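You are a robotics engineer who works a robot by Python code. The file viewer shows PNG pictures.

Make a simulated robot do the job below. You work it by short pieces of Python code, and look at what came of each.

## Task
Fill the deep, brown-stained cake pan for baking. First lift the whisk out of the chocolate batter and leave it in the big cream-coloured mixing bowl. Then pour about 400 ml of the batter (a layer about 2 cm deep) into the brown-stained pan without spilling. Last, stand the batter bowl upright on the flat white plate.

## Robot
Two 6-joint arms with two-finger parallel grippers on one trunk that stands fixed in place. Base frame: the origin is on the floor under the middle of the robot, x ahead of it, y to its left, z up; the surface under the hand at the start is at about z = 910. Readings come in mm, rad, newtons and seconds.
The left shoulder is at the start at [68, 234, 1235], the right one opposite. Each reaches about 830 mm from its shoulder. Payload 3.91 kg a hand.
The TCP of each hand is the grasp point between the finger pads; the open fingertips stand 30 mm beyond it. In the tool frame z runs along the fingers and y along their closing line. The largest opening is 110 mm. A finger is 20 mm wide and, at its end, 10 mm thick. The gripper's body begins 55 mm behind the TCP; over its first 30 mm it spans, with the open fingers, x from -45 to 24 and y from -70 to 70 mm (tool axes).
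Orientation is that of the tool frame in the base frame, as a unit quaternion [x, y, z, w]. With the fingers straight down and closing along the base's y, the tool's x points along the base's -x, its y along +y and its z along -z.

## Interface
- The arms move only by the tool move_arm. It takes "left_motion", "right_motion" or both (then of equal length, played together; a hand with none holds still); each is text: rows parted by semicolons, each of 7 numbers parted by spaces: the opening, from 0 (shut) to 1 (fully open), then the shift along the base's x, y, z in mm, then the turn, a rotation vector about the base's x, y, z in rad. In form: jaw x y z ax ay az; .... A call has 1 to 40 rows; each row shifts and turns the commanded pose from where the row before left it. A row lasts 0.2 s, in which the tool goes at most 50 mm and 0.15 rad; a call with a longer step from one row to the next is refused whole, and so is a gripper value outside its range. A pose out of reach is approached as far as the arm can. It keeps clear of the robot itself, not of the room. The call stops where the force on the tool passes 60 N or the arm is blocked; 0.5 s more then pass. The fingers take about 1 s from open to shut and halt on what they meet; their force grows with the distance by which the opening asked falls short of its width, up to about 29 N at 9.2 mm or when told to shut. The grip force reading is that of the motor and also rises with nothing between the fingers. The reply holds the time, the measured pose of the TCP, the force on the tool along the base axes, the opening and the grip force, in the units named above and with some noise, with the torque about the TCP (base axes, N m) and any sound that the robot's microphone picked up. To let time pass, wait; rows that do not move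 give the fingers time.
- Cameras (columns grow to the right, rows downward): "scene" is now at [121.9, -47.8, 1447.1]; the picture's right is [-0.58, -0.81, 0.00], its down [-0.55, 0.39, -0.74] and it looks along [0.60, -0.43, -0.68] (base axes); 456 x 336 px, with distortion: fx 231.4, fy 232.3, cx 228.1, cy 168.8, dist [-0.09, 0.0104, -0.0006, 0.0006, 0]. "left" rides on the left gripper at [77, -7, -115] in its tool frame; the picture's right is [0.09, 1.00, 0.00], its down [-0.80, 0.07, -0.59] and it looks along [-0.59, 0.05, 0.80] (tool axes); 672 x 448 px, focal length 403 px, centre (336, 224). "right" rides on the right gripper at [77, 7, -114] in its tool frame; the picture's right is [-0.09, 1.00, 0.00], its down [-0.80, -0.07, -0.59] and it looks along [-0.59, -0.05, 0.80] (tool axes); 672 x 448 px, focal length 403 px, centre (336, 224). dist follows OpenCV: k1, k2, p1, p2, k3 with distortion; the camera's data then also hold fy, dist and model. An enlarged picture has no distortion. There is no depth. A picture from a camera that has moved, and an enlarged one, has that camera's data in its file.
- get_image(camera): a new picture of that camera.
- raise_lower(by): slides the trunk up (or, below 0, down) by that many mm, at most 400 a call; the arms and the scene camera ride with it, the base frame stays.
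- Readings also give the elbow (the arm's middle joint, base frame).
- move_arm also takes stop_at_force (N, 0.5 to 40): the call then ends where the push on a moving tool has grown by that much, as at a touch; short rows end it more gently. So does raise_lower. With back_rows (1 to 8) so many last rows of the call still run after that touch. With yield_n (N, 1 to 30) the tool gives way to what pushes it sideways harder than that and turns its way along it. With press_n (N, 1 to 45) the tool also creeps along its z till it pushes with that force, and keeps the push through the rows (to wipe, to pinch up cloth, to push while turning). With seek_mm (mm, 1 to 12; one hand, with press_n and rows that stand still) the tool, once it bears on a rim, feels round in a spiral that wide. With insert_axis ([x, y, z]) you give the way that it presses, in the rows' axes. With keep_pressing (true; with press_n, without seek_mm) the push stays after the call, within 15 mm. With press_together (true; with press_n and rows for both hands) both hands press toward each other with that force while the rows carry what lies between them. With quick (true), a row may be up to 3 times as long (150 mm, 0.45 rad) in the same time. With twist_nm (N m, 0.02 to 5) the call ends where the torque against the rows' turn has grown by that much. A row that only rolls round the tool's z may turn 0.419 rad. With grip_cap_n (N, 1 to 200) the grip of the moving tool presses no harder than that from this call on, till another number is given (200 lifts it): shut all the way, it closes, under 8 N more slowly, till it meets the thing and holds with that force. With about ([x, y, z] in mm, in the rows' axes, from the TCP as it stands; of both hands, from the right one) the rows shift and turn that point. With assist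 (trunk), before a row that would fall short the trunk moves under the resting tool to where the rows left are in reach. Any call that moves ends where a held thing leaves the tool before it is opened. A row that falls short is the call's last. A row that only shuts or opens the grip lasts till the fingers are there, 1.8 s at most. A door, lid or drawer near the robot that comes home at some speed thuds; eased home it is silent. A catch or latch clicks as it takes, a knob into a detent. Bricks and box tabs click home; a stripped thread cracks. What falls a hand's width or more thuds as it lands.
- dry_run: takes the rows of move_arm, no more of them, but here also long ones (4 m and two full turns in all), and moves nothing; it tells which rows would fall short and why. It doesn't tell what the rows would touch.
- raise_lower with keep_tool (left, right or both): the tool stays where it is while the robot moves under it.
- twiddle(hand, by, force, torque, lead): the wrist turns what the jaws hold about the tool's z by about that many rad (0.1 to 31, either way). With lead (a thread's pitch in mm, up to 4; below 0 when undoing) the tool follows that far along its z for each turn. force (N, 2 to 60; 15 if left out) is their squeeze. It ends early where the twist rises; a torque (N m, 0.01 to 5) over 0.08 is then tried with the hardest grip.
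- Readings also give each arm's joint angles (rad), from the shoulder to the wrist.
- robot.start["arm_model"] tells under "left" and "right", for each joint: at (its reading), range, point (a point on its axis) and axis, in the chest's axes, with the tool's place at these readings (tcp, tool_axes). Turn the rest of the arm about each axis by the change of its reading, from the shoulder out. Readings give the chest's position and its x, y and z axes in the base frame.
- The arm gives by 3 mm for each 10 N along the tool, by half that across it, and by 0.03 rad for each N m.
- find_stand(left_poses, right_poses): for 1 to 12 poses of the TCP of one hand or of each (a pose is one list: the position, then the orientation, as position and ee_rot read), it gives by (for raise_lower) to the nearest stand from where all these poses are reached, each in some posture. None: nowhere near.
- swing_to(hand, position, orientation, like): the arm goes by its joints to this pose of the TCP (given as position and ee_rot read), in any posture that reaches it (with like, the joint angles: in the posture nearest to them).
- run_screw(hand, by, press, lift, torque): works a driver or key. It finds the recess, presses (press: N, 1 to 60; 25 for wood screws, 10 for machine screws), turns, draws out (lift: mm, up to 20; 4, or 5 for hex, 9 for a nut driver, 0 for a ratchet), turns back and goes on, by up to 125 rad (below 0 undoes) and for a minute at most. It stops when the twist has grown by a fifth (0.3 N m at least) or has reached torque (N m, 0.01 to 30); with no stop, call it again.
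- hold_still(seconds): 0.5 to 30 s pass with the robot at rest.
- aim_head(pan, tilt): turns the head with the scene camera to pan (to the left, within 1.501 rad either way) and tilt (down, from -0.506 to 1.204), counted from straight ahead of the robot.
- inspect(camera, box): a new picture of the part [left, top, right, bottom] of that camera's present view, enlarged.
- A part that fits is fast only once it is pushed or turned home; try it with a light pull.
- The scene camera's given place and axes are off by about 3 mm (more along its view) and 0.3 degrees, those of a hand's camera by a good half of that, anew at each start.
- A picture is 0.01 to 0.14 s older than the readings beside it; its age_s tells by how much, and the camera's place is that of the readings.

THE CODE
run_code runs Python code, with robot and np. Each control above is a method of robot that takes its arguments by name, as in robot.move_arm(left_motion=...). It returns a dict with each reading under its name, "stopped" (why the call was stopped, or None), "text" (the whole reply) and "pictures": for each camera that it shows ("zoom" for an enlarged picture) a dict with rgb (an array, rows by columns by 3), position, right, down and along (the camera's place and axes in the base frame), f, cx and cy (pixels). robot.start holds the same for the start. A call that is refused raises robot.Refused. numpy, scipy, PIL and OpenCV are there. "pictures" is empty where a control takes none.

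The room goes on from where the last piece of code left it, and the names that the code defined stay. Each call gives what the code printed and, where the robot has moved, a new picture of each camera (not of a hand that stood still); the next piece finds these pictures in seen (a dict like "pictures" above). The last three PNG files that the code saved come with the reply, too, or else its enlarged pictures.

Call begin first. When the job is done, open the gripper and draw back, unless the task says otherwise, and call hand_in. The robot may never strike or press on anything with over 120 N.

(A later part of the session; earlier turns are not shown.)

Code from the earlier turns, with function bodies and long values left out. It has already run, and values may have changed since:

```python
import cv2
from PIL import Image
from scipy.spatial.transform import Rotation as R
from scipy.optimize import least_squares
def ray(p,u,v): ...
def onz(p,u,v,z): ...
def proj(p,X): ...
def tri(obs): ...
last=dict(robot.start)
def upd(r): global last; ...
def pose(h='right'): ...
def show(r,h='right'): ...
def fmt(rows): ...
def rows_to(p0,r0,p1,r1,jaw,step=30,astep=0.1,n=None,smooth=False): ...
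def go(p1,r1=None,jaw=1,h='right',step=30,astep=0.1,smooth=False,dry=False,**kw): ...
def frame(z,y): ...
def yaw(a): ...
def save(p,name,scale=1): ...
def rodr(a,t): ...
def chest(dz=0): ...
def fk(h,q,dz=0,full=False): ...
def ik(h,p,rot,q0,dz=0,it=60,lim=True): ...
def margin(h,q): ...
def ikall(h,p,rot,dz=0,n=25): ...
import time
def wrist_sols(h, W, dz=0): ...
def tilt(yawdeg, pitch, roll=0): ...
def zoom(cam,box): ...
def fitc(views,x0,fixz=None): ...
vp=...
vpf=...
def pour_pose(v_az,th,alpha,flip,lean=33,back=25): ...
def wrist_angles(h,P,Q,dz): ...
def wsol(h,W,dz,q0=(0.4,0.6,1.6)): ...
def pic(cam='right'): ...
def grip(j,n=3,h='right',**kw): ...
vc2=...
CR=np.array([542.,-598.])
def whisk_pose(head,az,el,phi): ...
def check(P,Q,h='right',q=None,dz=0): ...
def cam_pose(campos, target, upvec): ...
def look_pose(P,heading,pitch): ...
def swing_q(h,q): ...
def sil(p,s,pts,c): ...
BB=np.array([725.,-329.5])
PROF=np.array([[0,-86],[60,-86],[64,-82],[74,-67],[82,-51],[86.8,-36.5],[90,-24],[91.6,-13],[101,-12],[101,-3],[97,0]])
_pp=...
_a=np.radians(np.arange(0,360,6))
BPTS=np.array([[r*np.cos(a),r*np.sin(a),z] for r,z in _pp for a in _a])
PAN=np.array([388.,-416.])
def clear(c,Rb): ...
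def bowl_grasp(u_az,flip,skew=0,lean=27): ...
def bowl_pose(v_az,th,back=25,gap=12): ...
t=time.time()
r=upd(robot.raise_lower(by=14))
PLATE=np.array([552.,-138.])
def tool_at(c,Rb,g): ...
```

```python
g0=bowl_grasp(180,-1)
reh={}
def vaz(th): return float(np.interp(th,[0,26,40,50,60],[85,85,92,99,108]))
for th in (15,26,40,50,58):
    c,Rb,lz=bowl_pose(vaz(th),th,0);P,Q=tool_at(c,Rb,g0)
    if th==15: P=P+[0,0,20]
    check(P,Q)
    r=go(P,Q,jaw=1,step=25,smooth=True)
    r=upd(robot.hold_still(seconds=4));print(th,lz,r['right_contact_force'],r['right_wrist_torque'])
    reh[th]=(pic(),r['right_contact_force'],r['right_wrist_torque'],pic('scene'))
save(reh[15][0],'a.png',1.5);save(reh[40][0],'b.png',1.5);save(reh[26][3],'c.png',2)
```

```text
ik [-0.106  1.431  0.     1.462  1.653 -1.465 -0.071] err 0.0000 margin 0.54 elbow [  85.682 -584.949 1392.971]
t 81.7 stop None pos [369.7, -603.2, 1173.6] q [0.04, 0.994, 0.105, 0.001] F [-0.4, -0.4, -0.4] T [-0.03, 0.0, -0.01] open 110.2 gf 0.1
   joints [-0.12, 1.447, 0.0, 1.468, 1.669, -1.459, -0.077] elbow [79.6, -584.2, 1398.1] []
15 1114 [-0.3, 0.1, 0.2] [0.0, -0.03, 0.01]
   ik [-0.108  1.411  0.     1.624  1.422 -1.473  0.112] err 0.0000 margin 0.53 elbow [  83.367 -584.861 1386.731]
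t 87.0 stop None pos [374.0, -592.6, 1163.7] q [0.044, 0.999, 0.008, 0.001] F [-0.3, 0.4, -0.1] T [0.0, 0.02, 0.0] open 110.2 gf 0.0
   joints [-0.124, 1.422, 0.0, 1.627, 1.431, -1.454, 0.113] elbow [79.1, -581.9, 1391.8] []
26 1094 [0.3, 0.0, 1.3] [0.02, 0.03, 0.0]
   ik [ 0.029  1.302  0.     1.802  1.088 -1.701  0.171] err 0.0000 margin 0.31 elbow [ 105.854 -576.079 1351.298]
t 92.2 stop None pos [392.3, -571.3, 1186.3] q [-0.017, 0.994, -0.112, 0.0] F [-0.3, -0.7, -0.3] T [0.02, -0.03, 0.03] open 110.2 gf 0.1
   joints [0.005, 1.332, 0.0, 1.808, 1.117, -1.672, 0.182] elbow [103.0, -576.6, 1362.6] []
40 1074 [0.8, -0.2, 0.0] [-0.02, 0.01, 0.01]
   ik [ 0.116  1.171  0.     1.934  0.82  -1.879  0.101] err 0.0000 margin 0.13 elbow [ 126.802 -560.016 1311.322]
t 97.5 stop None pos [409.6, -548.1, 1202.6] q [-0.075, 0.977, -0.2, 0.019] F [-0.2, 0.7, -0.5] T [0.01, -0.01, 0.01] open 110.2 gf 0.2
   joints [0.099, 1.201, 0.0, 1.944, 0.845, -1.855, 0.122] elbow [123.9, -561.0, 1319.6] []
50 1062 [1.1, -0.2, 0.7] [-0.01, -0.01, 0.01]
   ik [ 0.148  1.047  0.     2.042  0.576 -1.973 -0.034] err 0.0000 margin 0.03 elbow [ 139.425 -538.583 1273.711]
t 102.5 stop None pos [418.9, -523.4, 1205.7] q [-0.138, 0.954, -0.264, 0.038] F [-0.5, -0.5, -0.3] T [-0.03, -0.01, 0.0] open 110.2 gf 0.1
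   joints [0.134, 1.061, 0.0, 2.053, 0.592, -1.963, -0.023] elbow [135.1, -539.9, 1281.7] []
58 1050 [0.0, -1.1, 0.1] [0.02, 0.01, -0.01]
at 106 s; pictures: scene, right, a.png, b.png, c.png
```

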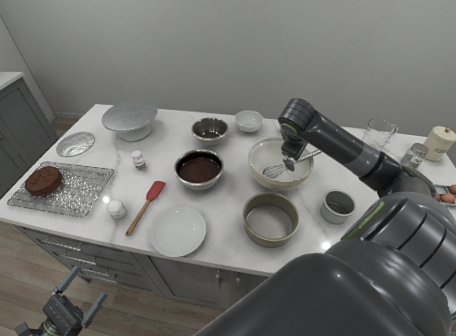

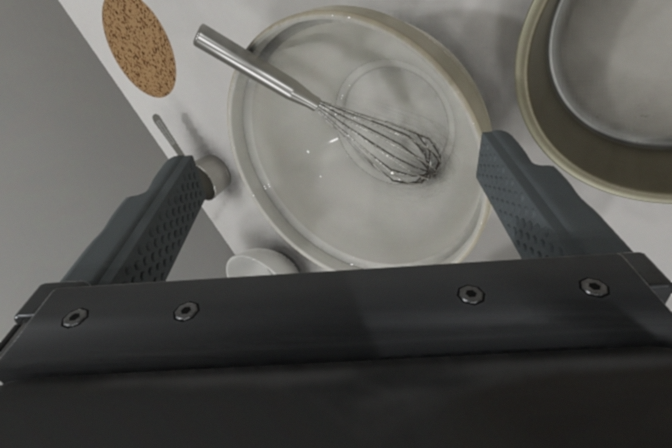

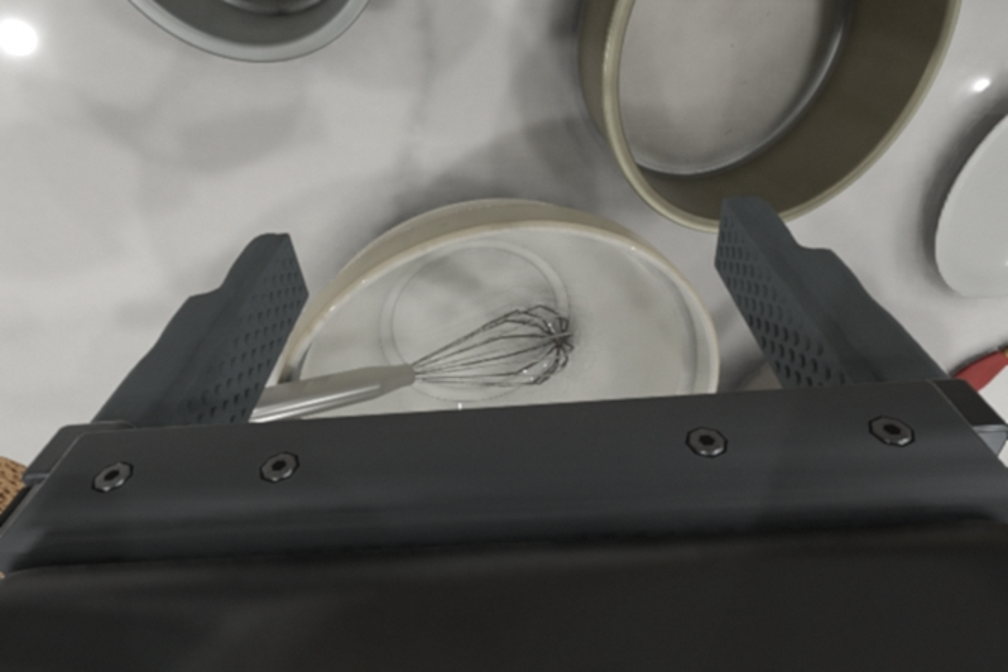

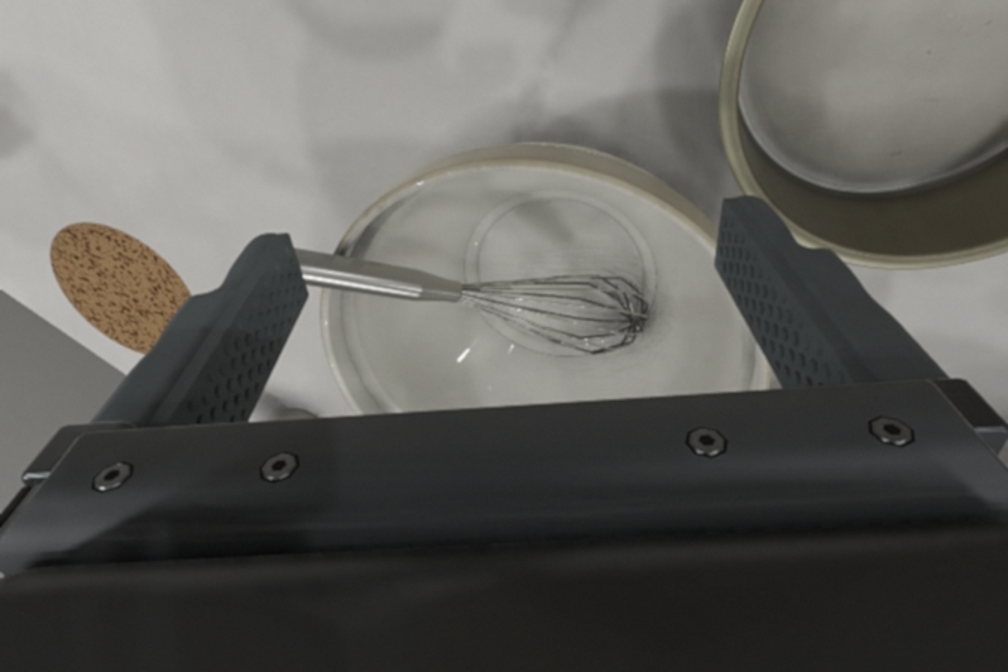

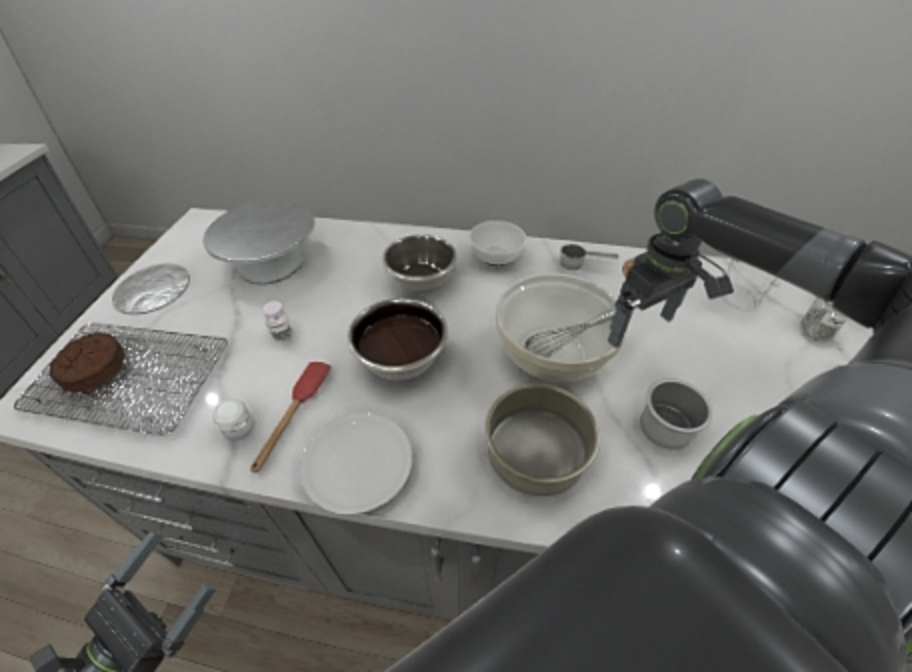

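```python
R9=seen['right']
vp2=[(reh[15][0],1.5,[(613,10),(602,70),(608,135),(640,195),(700,228),(800,213),(870,163),(930,85),(958,10)]),
     (reh[40][0],1.5,[(742,5),(720,80),(724,150),(740,185),(830,259),(900,269),(1000,256)]),
     (R9,1,[(530,8),(516,70),(528,130),(560,170),(620,195),(668,203)]),vp[1],vp[2],vp[3]]
print('pan rim',fitc(vp2,[388,-416,987,98]))
vpf2=[(reh[15][0],1.5,[(640,167),(690,174),(750,155),(800,110),(835,55),(848,5)]),(reh[40][0],1.5,[(739,100),(760,145),(810,183),(880,193),(950,178),(1003,150)]),(R9,1,[(557,5),(548,55),(565,103),(610,136),(665,148)]),vpf[1],vpf[2]]
print('pan floor',fitc(vpf2,[388,-416,917,88]))
vc3=[(R9,1,[(228,115),(240,65),(275,25),(330,7),(245,185),(290,245),(470,250)]),(reh[40][0],1.5,[(321,310),(335,245),(380,195),(345,395)]),(reh[15][0],1.5,[(719,370),(705,305),(660,255),(300,335)])]
print('cream',fitc(vc3+vc2[:2],[542,-598,1035,129]))
c,Rb,lz=bowl_pose(95,30,0);P,Q=tool_at(c+[30,0,20],Rb,g0)
go(P,Q,smooth=True)
Pg,Qg=tool_at(np.r_[BB,999],yaw(25),g0)
go(Pg+[-50,-40,170],Qg,jaw=0.3,smooth=True)
go(Pg-90*Qg.apply([0,0,1]),Qg,jaw=0.3,smooth=True)
```

```text
pan rim (array([ 389.01 , -416.454,  985.764,   97.61 ]), 1.5340102761869923)
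pan floor (array([ 390.197, -416.351,  916.355,   85.962]), 1.2202785337176163)
cream (array([ 543.635, -599.538, 1035.338,  129.571]), 1.5521424544161666)
t 108.8 stop None pos [434.9, -588.6, 1196.9] q [-0.043, 0.999, -0.029, 0.0] F [0.1, -0.3, 0.0] T [0.03, -0.01, -0.01] open 110.2 gf 0.1
   joints [0.208, 1.243, 0.0, 1.545, 1.185, -1.758, -0.07] elbow [144.3, -566.3, 1336.9] []
t 113.3 stop None pos [590.7, -408.0, 1156.1] q [0.523, 0.819, 0.198, 0.126] F [-0.3, 0.6, 0.0] T [0.01, -0.01, 0.01] open 33.1 gf 0.2
   joints [0.435, 0.735, 0.0, 1.569, 0.901, -1.534, 1.279] elbow [236.1, -460.0, 1222.2] []
t 114.7 stop None pos [603.2, -387.2, 1066.6] q [0.523, 0.819, 0.197, 0.126] F [0.3, -0.4, 0.6] T [-0.02, -0.02, 0.0] open 33.1 gf 0.1
   joints [0.398, 0.567, 0.0, 1.408, 0.749, -1.381, 1.154] elbow [234.0, -410.7, 1182.7] []
at 115 s; pictures: scene, right
```

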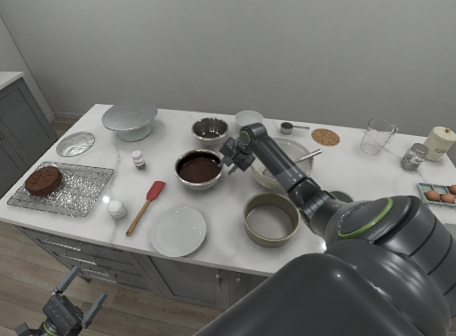

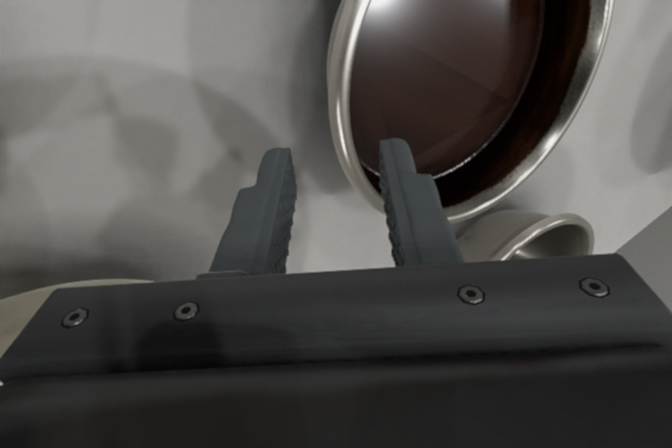

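```python
R10=seen['right'];PAN=np.array([389.,-416.4]);CR=np.array([543.,-599.])
def circ(c,Rb,r,z,n=72):
    a=np.linspace(0,2*np.pi,n,endpoint=False);return c+Rb.apply(np.c_[r*np.cos(a),r*np.sin(a),np.full(n,z)])
I3=R.identity()
def overlay(p,sets,name,scale=1.5):
    im=cv2.resize(np.ascontiguousarray(p['rgb']),None,fx=scale,fy=scale,interpolation=cv2.INTER_CUBIC)
    for X,col in sets:
        for u,v in proj(p,X):
            if abs(u)<3000 and abs(v)<3000: cv2.circle(im,(int(round((u+.5)*scale-.5)),int(round((v+.5)*scale-.5))),1,col,-1)
    Image.fromarray(im).save(name)
def bowl_sets(c,Rb): return [(circ(c,Rb,101,-7),(0,255,0)),(circ(c,Rb,91,-4),(255,255,0)),(circ(c,Rb,60,-86),(0,200,255))]
c0=np.r_[BB,999]
overlay(R10,bowl_sets(c0,I3)+[(circ(c0,I3,83.3,-42),(255,0,0))],'a.png')
go(Pg-52*Qg.apply([0,0,1]),Qg,jaw=0.3,smooth=True,step=15)
R11=pic();overlay(R11,bowl_sets(c0,I3)+[(circ(c0,I3,83.3,-42),(255,0,0))],'b.png')
L2=pic('left');uv=proj(L2,[Pg+[25,10,10]])[0]
Lc=zoom('left',[uv[0]-84,uv[1]-56,uv[0]+84,uv[1]+56])
p,Q=pose()
def finger_pts(p,Q,op):
    return np.array([p+Q.apply([x,s*(op/2+t),z]) for s in (1,-1) for t in (0,) for x in (10,) for z in np.arange(-20,31,5)])
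overlay(Lc,bowl_sets(c0,I3)+[(finger_pts(p,Q,33),(255,0,255))],'c.png')
```

```text
t 116.1 stop None pos [618.9, -379.6, 1030.3] q [0.523, 0.819, 0.197, 0.126] F [0.6, 0.2, 0.6] T [-0.01, 0.0, 0.0] open 33.1 gf 0.2
   joints [0.431, 0.503, 0.0, 1.264, 0.7, -1.293, 1.082] elbow [247.3, -391.4, 1174.7] []
at 116 s; pictures: scene, right, a.png, b.png, c.png
```

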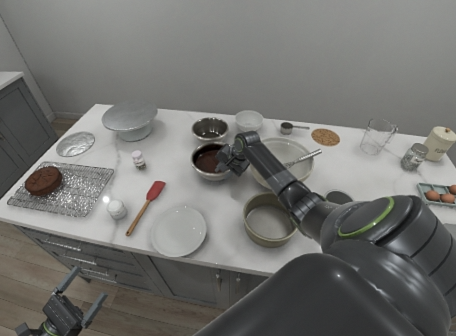

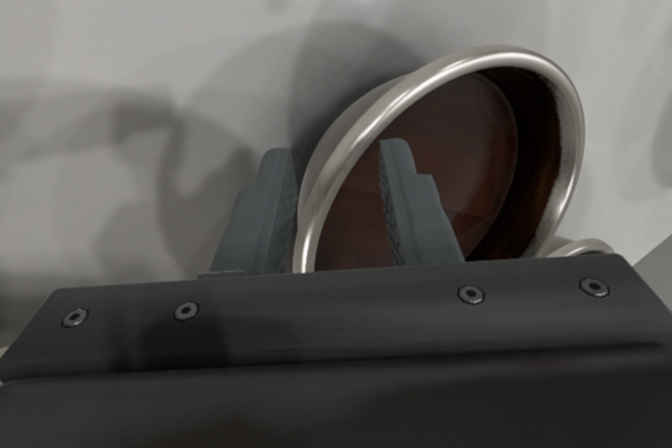

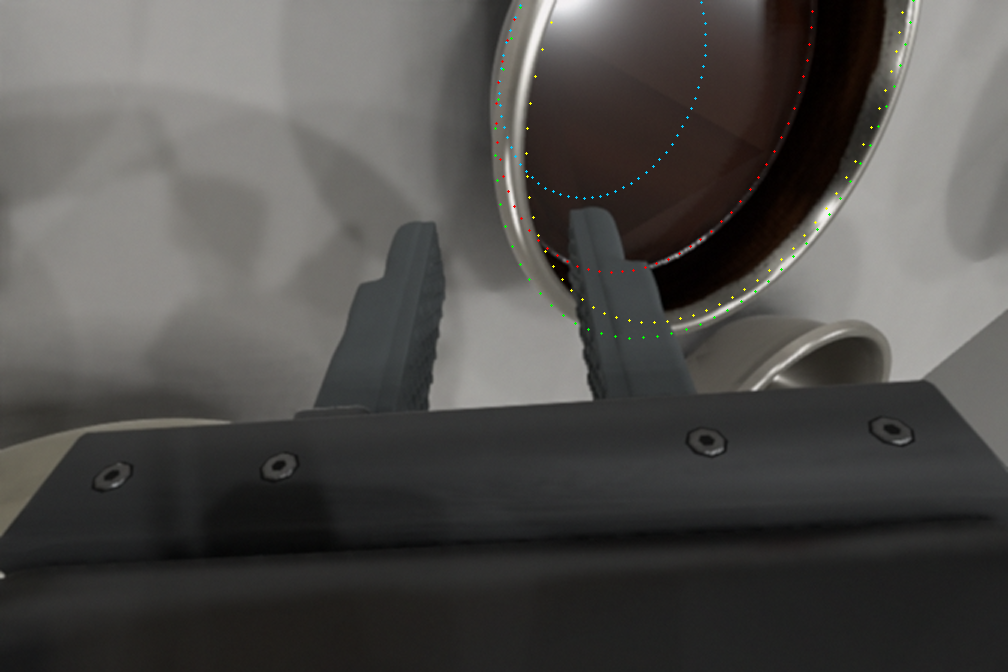

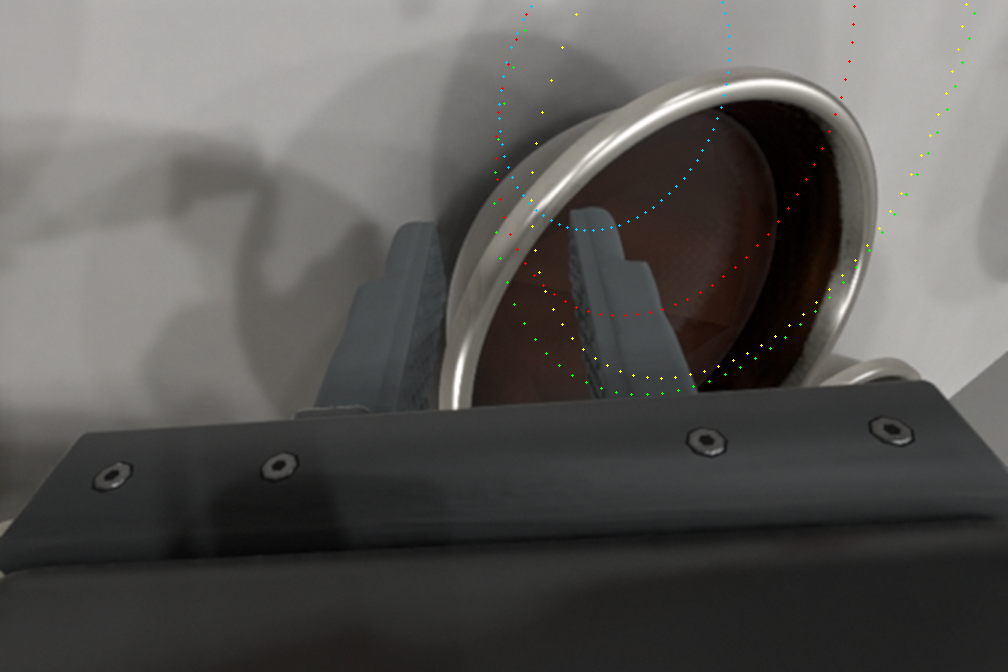

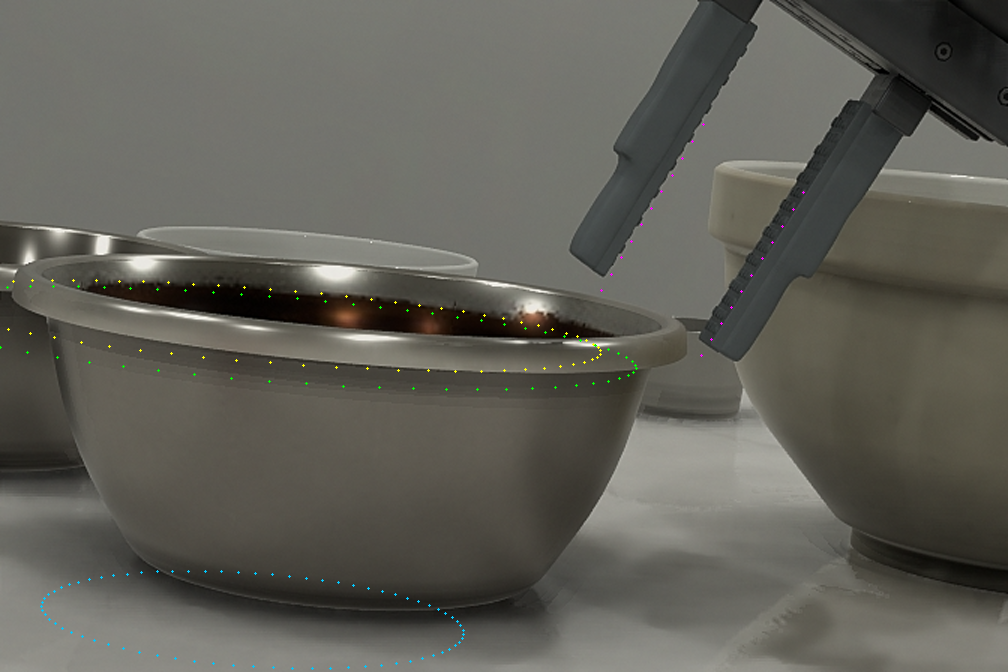

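```python
print(last['text'])
go(Pg-150*Qg.apply([0,0,1]),Qg,jaw=0.3,smooth=True,step=15)
R12=pic();S3=pic('scene');L3=pic('left')
Zg=zoom('scene',[140,100,320,260])
sets=bowl_sets(c0,I3)[:1]+[(circ(np.r_[PAN,986],I3,98,0),(255,0,0)),(circ(np.r_[CR,1035],I3,129,0),(255,0,0)),(circ(np.r_[PLATE,932],I3,99,0),(255,0,0))]
overlay(Zg,sets,'a.png',2);overlay(R12,sets,'b.png');overlay(L3,sets,'c.png')
```

```text
clock: 116.1
left_position: [479.9, 169.6, 1022.0]
left_ee_rot: [0.503, -0.341, 0.657, 0.446]
left_contact_force: [-0.6, 0.4, 0.0]
left_wrist_torque: [0.02, -0.01, 0.01]
left_opening: 110.2
left_gripper_force: 0.0
left_joint angles: [0.145, 0.225, 0.0, 0.995, -0.963, 1.433, -2.056]
left_elbow: [151.9, 312.8, 1112.2]
right_position: [618.9, -379.6, 1030.3]
right_ee_rot: [0.523, 0.819, 0.197, 0.126]
right_contact_force: [0.6, 0.2, 0.6]
right_wrist_torque: [-0.01, 0.0, 0.0]
right_opening: 33.1
right_gripper_force: 0.2
right_joint angles: [0.431, 0.503, 0.0, 1.264, 0.7, -1.293, 1.082]
right_elbow: [247.3, -391.4, 1174.7]
right joints allow a turn about the tool's z of: [1.92, -4.014]
trunk travel left (down, up): [-940.0, 0.0]
chest position: [5.9, -0.8, 1444.9]
chest axes: [[1.0, 0.0, -0.0036], [0.0, 1.0, 0.0006], [0.0036, -0.0006, 1.0]]
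head pan, tilt: [-0.618, 0.799]
t 118.9 stop None pos [579.8, -396.8, 1120.0] q [0.523, 0.82, 0.195, 0.126] F [-0.2, 0.3, 0.3] T [0.04, -0.01, 0.01] open 33.1 gf 0.1
   joints [0.374, 0.675, 0.0, 1.581, 0.841, -1.492, 1.258] elbow [219.8, -446.2, 1202.0] []
at 119 s; pictures: scene, right, a.png, b.png, c.png
```

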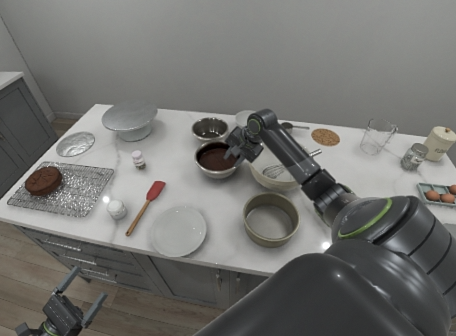

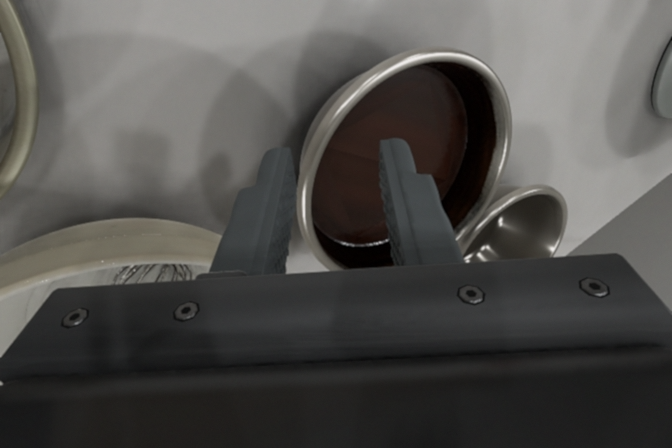

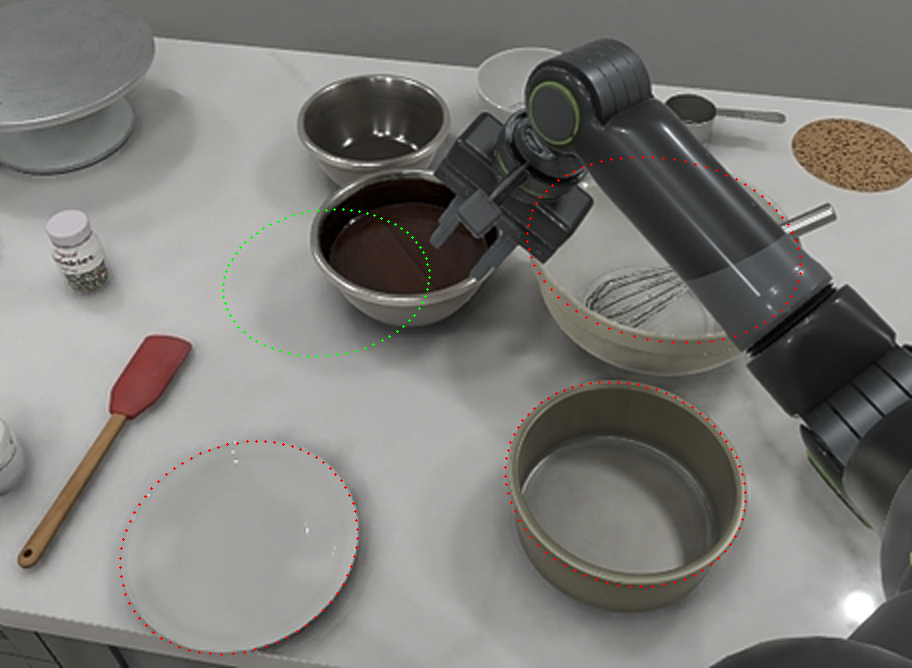

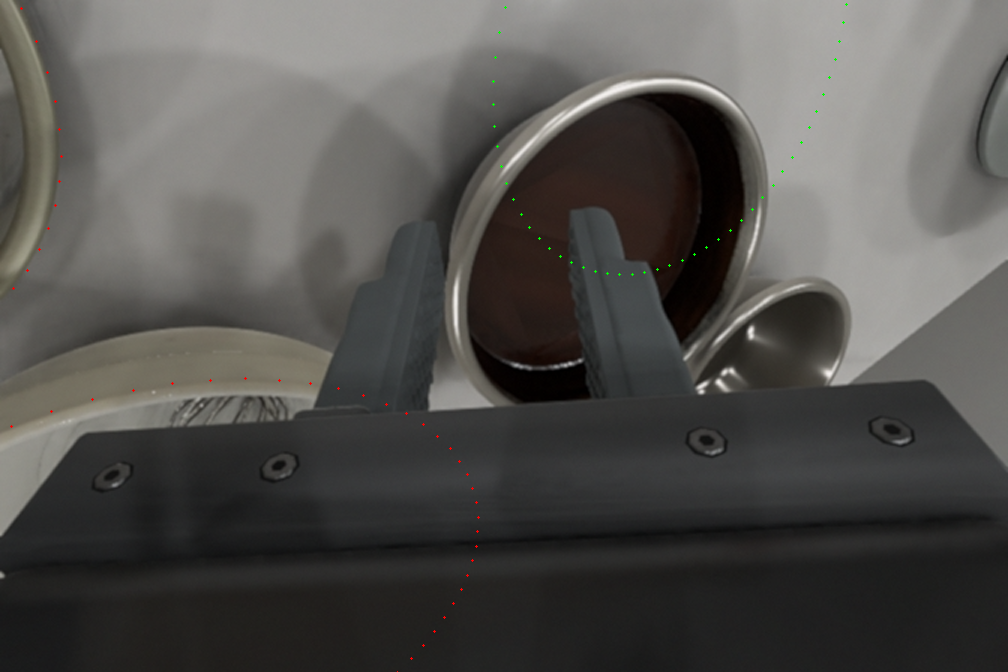

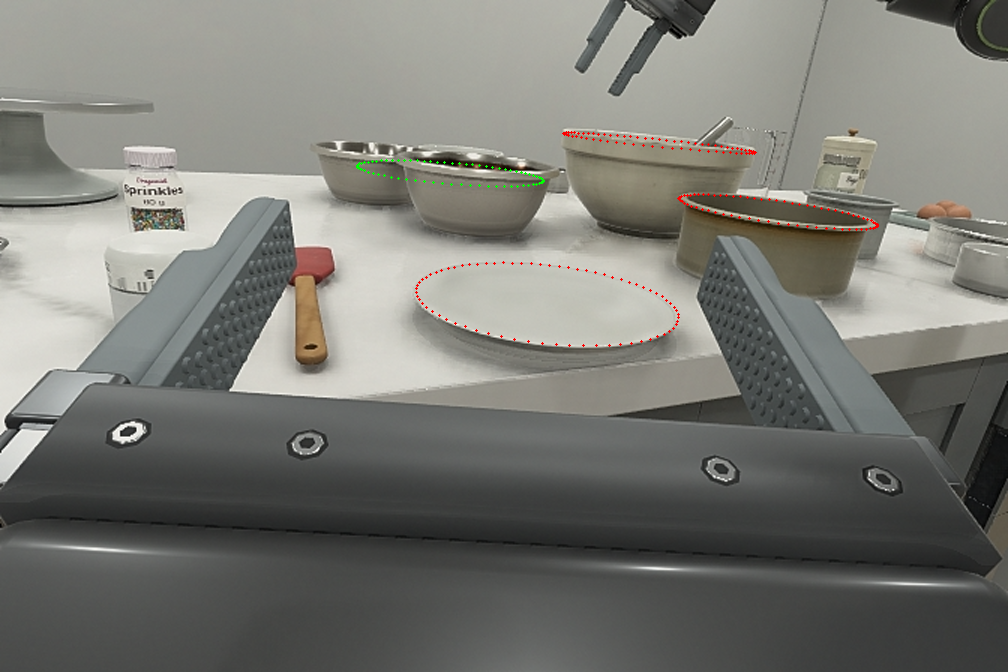

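```python
r=upd(robot.hold_still(seconds=2));R13=pic()
print('change',np.abs(R13['rgb'].astype(float)-R12['rgb']).mean())
vn=[(R12,1.5,[(446,290),(462,215),(510,145),(580,92),(660,71),(725,92),(760,145),(768,200),(755,265),(455,355),(490,398)]),
    (Zg,2,[(310,240),(325,200),(365,175),(410,170),(320,272)])]
print(fitc(vn[:1],[720,-430,993,101],fixz=993),fitc(vn,[720,-430,993,101]))
print('R11',fitc([(R11,1.5,[(441,400),(455,320),(500,235),(560,160),(650,95),(750,67),(830,92),(872,160),(875,240),(850,320),(815,370)])],[720,-430,993,101],fixz=993))
print('R10',fitc([(R10,1.5,[(505,20),(491,110),(497,200),(520,275),(560,320),(700,325),(790,275),(860,185),(905,90),(920,10)])],[720,-330,993,101],fixz=993))
```

```text
change 6.743143025439342
(array([ 734.489, -428.41 ,  993.   ,  102.729]), 1.7508472695354955) (array([ 727.229, -425.692, 1000.279,   99.496]), 1.704242384784973)
R11 (array([ 732.673, -408.748,  993.   ,  104.417]), 1.4332338526373178)
R10 (array([ 727.019, -327.874,  993.   ,  105.572]), 1.8885593053696597)
at 121 s; pictures: scene
```

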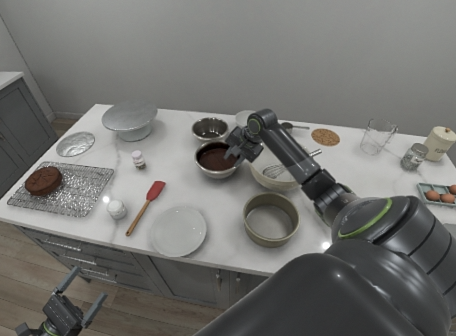

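```python
BB=np.array([731.,-427.]);c0=np.r_[BB,1000]
overlay(R13,bowl_sets(c0,I3)+[(circ(c0,I3,83.3,-42),(255,0,0))],'a.png')
for psi in (165,175,185,195):
    Pg,Qg=tool_at(c0,yaw(psi-180),g0)
    body=np.array([Pg+Qg.apply([x,y,z]) for x in (-45,-10,24) for y in (-70,-35,0,35,70) for z in (-55,-70,-85)])
    dcr=np.hypot(np.hypot(*(body[:,:2]-CR).T)-129,np.maximum(body[:,2]-1036,0)).min()
    print(psi,Pg,'body to cream %.0f'%dcr,end='');check(Pg,Qg)
```

```text
165 [ 641.484 -403.014  986.454] body to cream 41   ik [ 0.483  0.387  0.     1.085  0.27  -1.125  1.793] err 0.0000 margin 0.79 elbow [ 268.887 -355.604 1169.836]
175 [ 638.679 -418.923  986.454] body to cream 14   ik [ 0.476  0.444  0.     1.055  0.427 -1.092  1.556] err 0.0000 margin 0.85 elbow [ 265.146 -374.336 1176.254]
185 [ 638.679 -435.077  986.454] body to cream 7   ik [ 0.493  0.496  0.     0.981  0.587 -1.068  1.297] err 0.0000 margin 0.90 elbow [ 268.578 -389.935 1187.115]
195 [ 641.484 -450.986  986.454] body to cream 0   ik [ 0.54   0.539  0.     0.855  0.741 -1.058  1.011] err 0.0000 margin 0.82 elbow [ 280.559 -400.947 1202.752]
at 121 s; pictures: a.png
```

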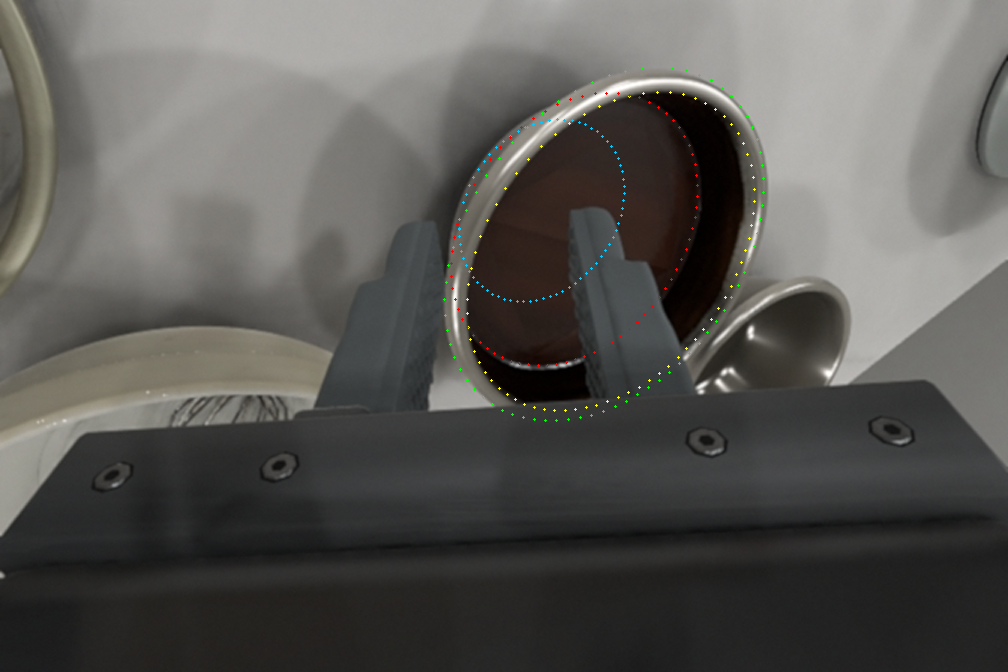

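```python
psi=162
c0=np.r_[BB,999]
Pg,Qg=tool_at(c0,yaw(psi-180),g0);zt=Qg.apply([0,0,1])
go(Pg-130*zt,Qg,jaw=0.3,smooth=True,step=20)
go(Pg-85*zt,Qg,jaw=0.3,smooth=True,step=15)
R14=pic();overlay(R14,bowl_sets(c0,I3)+[(circ(c0,I3,83.3,-42),(255,0,0))],'a.png')
go(Pg-55*zt,Qg,jaw=0.3,smooth=True,step=15)
R15=pic();overlay(R15,bowl_sets(c0,I3)+[(circ(c0,I3,83.3,-42),(255,0,0))],'b.png')
```

```text
t 123.4 stop None pos [586.6, -378.4, 1100.9] q [0.785, 0.575, 0.137, 0.186] F [0.2, 0.7, 0.7] T [0.01, 0.03, -0.01] open 33.1 gf 0.0
   joints [0.382, 0.461, 0.0, 1.66, 0.3, -1.588, 1.976] elbow [233.3, -379.7, 1163.9] []
t 124.8 stop None pos [606.0, -386.9, 1062.6] q [0.786, 0.571, 0.138, 0.192] F [0.4, 1.0, 0.3] T [-0.01, 0.04, -0.01] open 33.1 gf 0.1
   joints [0.394, 0.424, 0.0, 1.501, 0.258, -1.443, 1.937] elbow [236.9, -370.0, 1160.3] []
t 126.0 stop None pos [618.5, -389.9, 1033.0] q [0.786, 0.571, 0.138, 0.192] F [-0.5, -0.5, -0.4] T [-0.01, 0.03, -0.01] open 33.1 gf 0.1
   joints [0.415, 0.401, 0.0, 1.37, 0.239, -1.337, 1.909] elbow [243.6, -363.7, 1158.2] []
at 126 s; pictures: scene, right, a.png, b.png
```

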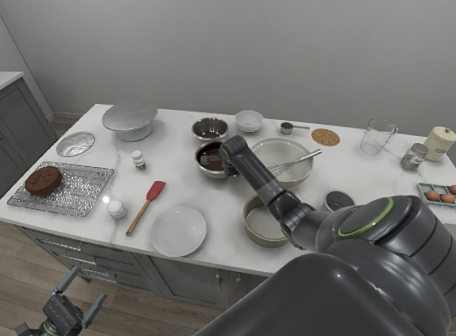

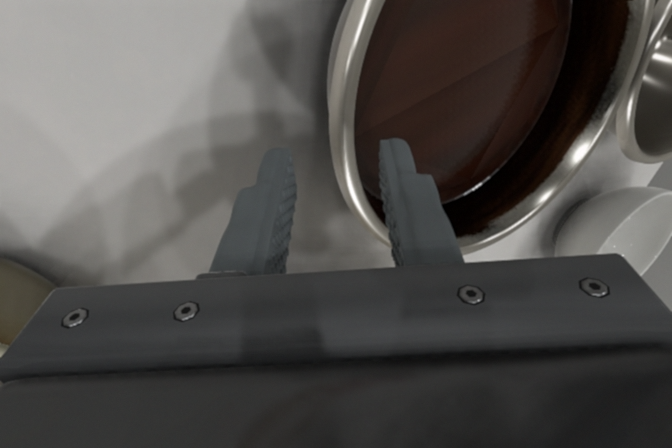

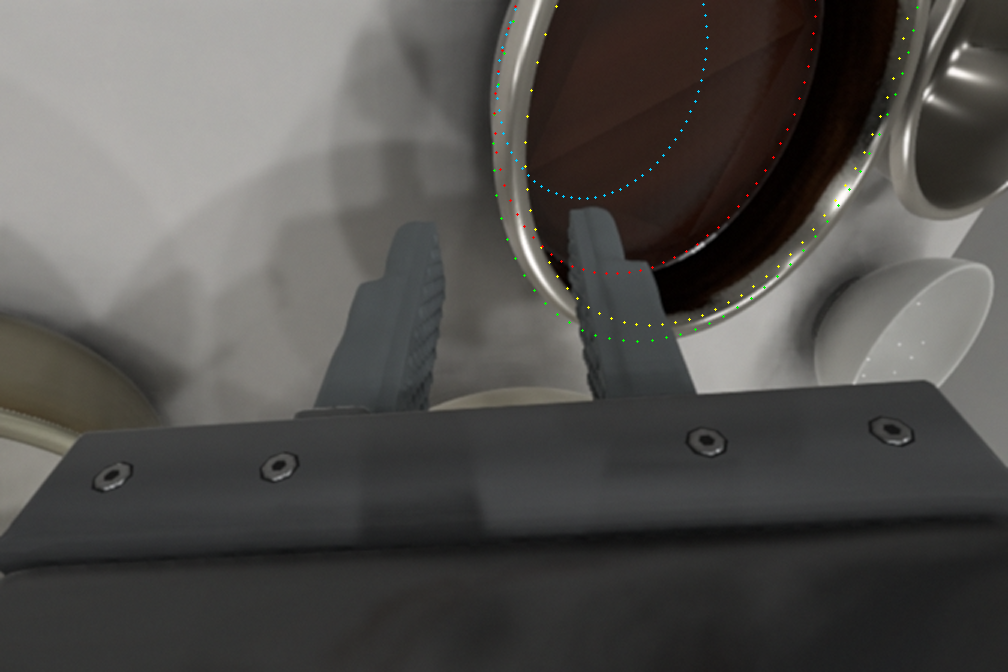

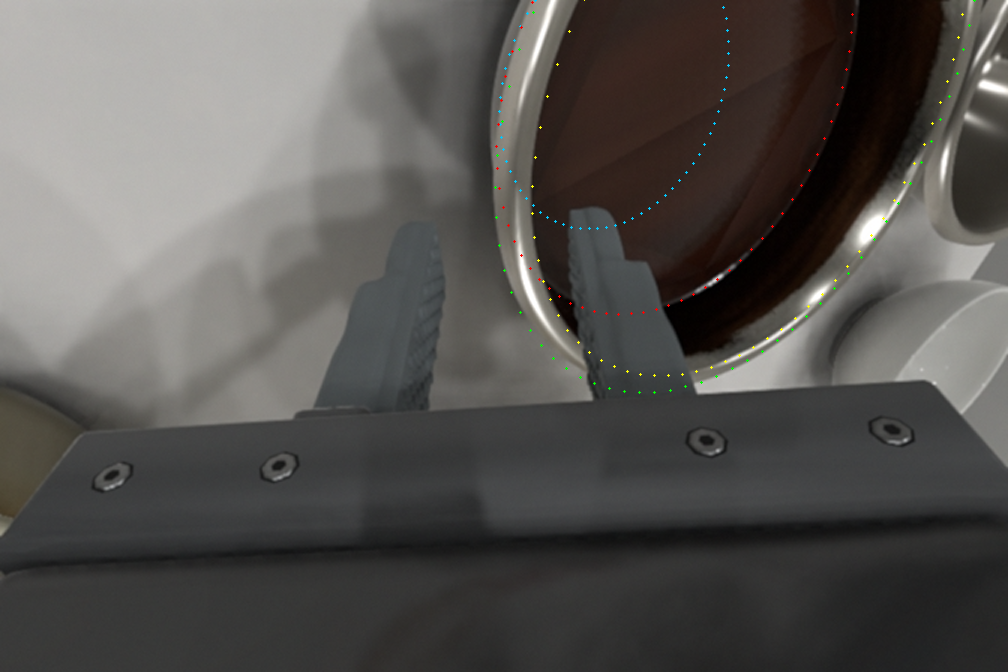

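```python
def torus_res(p,s,pts,c,Rb,Rm=95.7,rt=5.6):
    X=circ(c,Rb,Rm,-6,720)-p['position'];out=[]
    for u,v in pts:
        d=ray(p,(u+.5)/s-.5,(v+.5)/s-.5);dist=np.linalg.norm(np.cross(X,d),axis=1);i=dist.argmin()
        # sign: outside the ring positive
        q=X[i];foot=d*(q@d);rad=q+p['position']-(c+Rb.apply([0,0,-6]))
        out.append(dist[i]*np.sign((foot-q)@rad)-rt)
    return np.array(out)
vs=[(R15,1.5,[(521,10),(499,70),(491,130),(494,200),(504,260),(530,325),(570,365),(720,373),(790,340),(850,280),(905,205),(955,100),(978,20)]),
    (R14,1.5,[(508,10),(492,90),(495,180),(512,255),(545,305),(700,333),(770,298),(830,235),(880,150),(915,70)]),
    (R13,1.5,[(446,290),(580,92),(660,71),(725,92),(760,145),(768,200),(755,265),(455,355),(490,398)])]
s=least_squares(lambda x:np.concatenate([torus_res(p,sc,pts,x,I3) for p,sc,pts in vs]),c0,diff_step=1e-4);print(s.x,s.fun.std(),s.fun)
c0=np.array([s.x[0],s.x[1],np.clip(s.x[2],997.5,1001)]);BB=c0[:2].copy()
Pg,Qg=tool_at(c0,yaw(psi-180),g0);print(Pg)
go(Pg-2*zt,Qg,jaw=0.3,step=5,stop_at_force=4)
R16=pic();overlay(R16,bowl_sets(c0,I3)+[(circ(c0,I3,83.3,-42),(255,0,0))],'a.png')
uv=proj(L3,[Pg+[25,-10,0]])[0]
Lc=zoom('left',[uv[0]-84,uv[1]-56,uv[0]+84,uv[1]+56]);p,Q=pose()
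overlay(Lc,bowl_sets(c0,I3)+[(finger_pts(p,Q,33),(255,0,255))],'b.png')
```

```text
[ 731.599 -426.617  998.328] 1.5302401671933799 [ 2.1    2.813  1.899  0.087 -0.613 -0.591 -1.507 -2.467  0.473 -0.696 -0.818 -1.146 -1.068  1.73   1.095 -0.351  0.633  0.945  1.115  3.208  1.975
  0.119  1.115 -0.898 -2.549 -2.438 -1.434 -0.812  0.73   2.121 -0.459 -1.67 ]
[ 643.461 -397.979  984.782]
t 128.6 stop None pos [643.3, -396.5, 986.3] q [0.787, 0.572, 0.136, 0.186] F [0.4, -0.6, -0.1] T [0.0, -0.02, -0.01] open 33.1 gf 0.2
   joints [0.485, 0.374, 0.0, 1.101, 0.23, -1.15, 1.861] elbow [266.4, -349.4, 1168.8] []
at 129 s; pictures: scene, right, a.png, b.png
```

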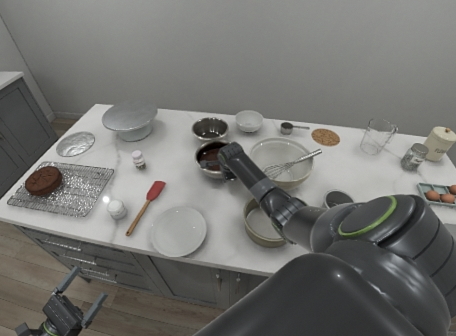

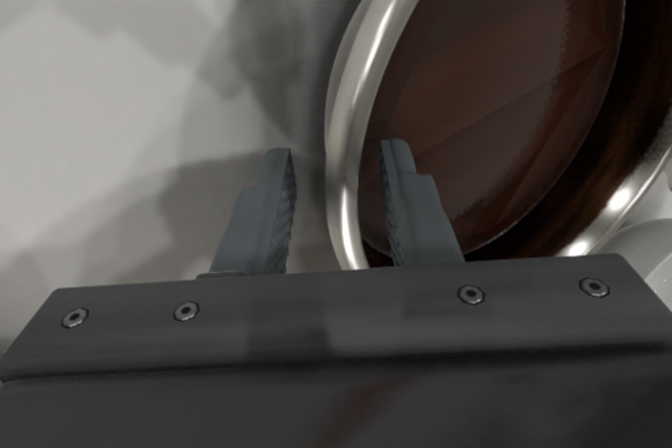

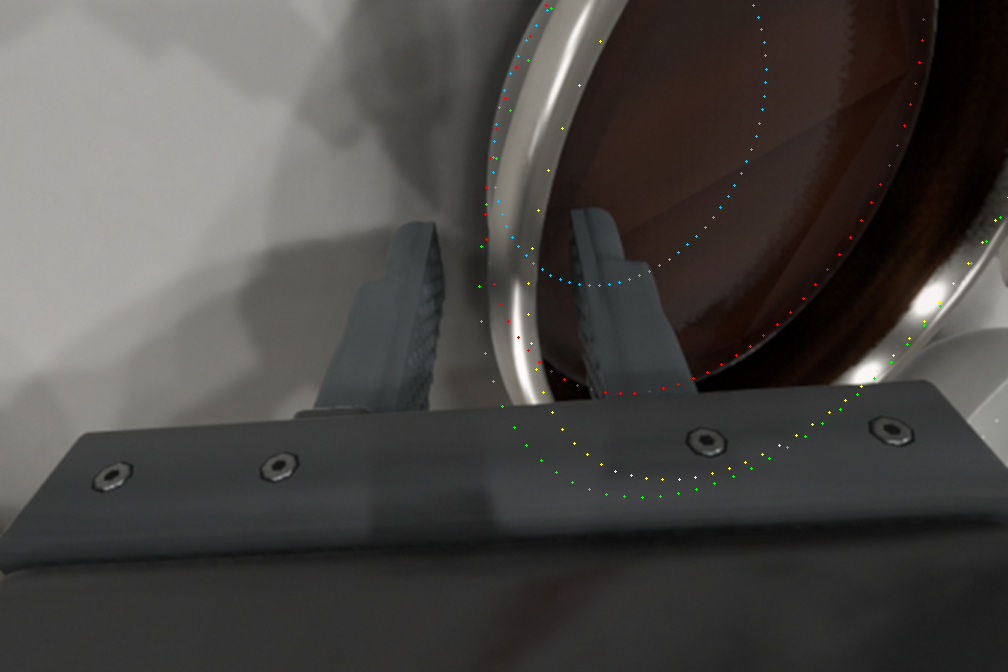

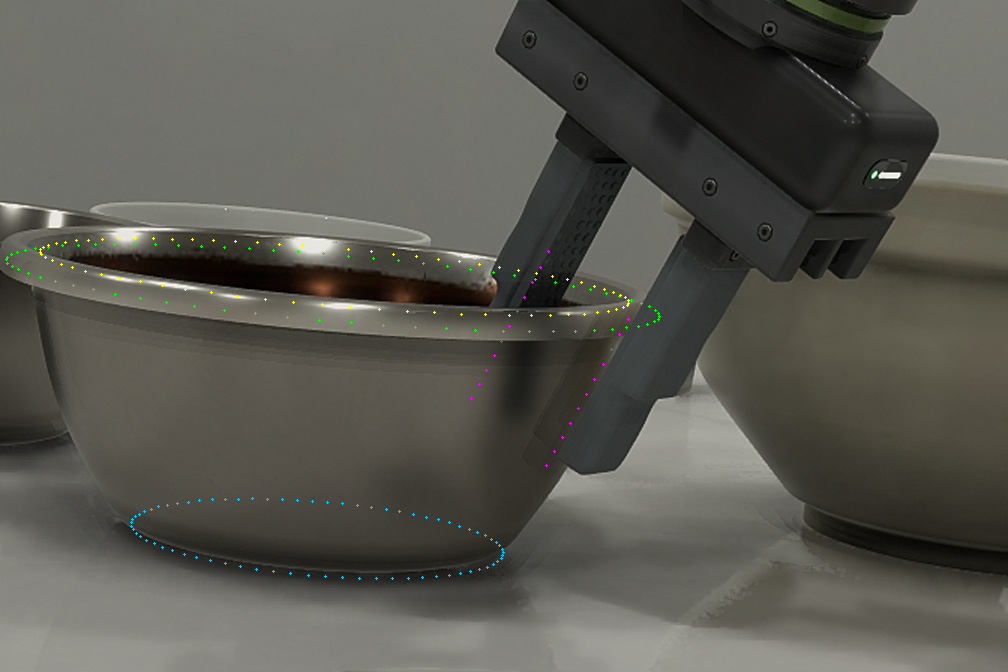

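```python
def rel(dp,dr=(0,0,0),jaw=0,n=1,h='right',**kw):
    r=upd(robot.move_arm(**{h+'_motion':fmt([[jaw,*(np.array(dp)/n),*(np.array(dr)/n)]]*n)},**kw));show(r,h);return r
rel(2*zt+0.7*Qg.apply([0,1,0])+[0,-1,0],jaw=0.3,n=2)
r=upd(robot.move_arm(right_motion=fmt([[j,0,0,0,0,0,0] for j in (0.24,0.19,0.15,0.11,0.07,0.03,0,0,0,0)])));show(r)
r=upd(robot.hold_still(seconds=1.5));show(r)
R17=pic();overlay(R17,bowl_sets(c0,I3)+[(circ(c0,I3,83.3,-42),(255,0,0))],'a.png')
BOXL=[uv[0]-84,uv[1]-56,uv[0]+84,uv[1]+56]
Lc=zoom('left',BOXL);overlay(Lc,bowl_sets(c0,I3),'b.png')
```

```text
t 129.5 stop None pos [643.7, -399.8, 985.0] q [0.787, 0.572, 0.137, 0.187] F [0.3, -0.2, -0.7] T [0.01, 0.03, 0.01] open 33.1 gf 0.0
   joints [0.49, 0.375, 0.0, 1.087, 0.234, -1.143, 1.857] elbow [268.5, -349.6, 1169.8] []
t 132.6 stop None pos [645.5, -399.0, 986.4] q [0.786, 0.574, 0.134, 0.187] F [3.3, 0.0, 1.5] T [-0.07, 0.09, 0.13] open 12.0 gf 29.2
   joints [0.494, 0.374, 0.0, 1.087, 0.229, -1.147, 1.855] elbow [270.9, -350.8, 1171.0] []
t 134.1 stop None pos [645.5, -399.0, 986.4] q [0.787, 0.573, 0.133, 0.187] F [2.2, 0.3, 2.8] T [-0.08, 0.05, 0.16] open 12.0 gf 29.2
   joints [0.494, 0.374, 0.0, 1.087, 0.229, -1.147, 1.855] elbow [273.4, -350.8, 1170.4] []
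at 134 s; pictures: scene, right, a.png, b.png
```

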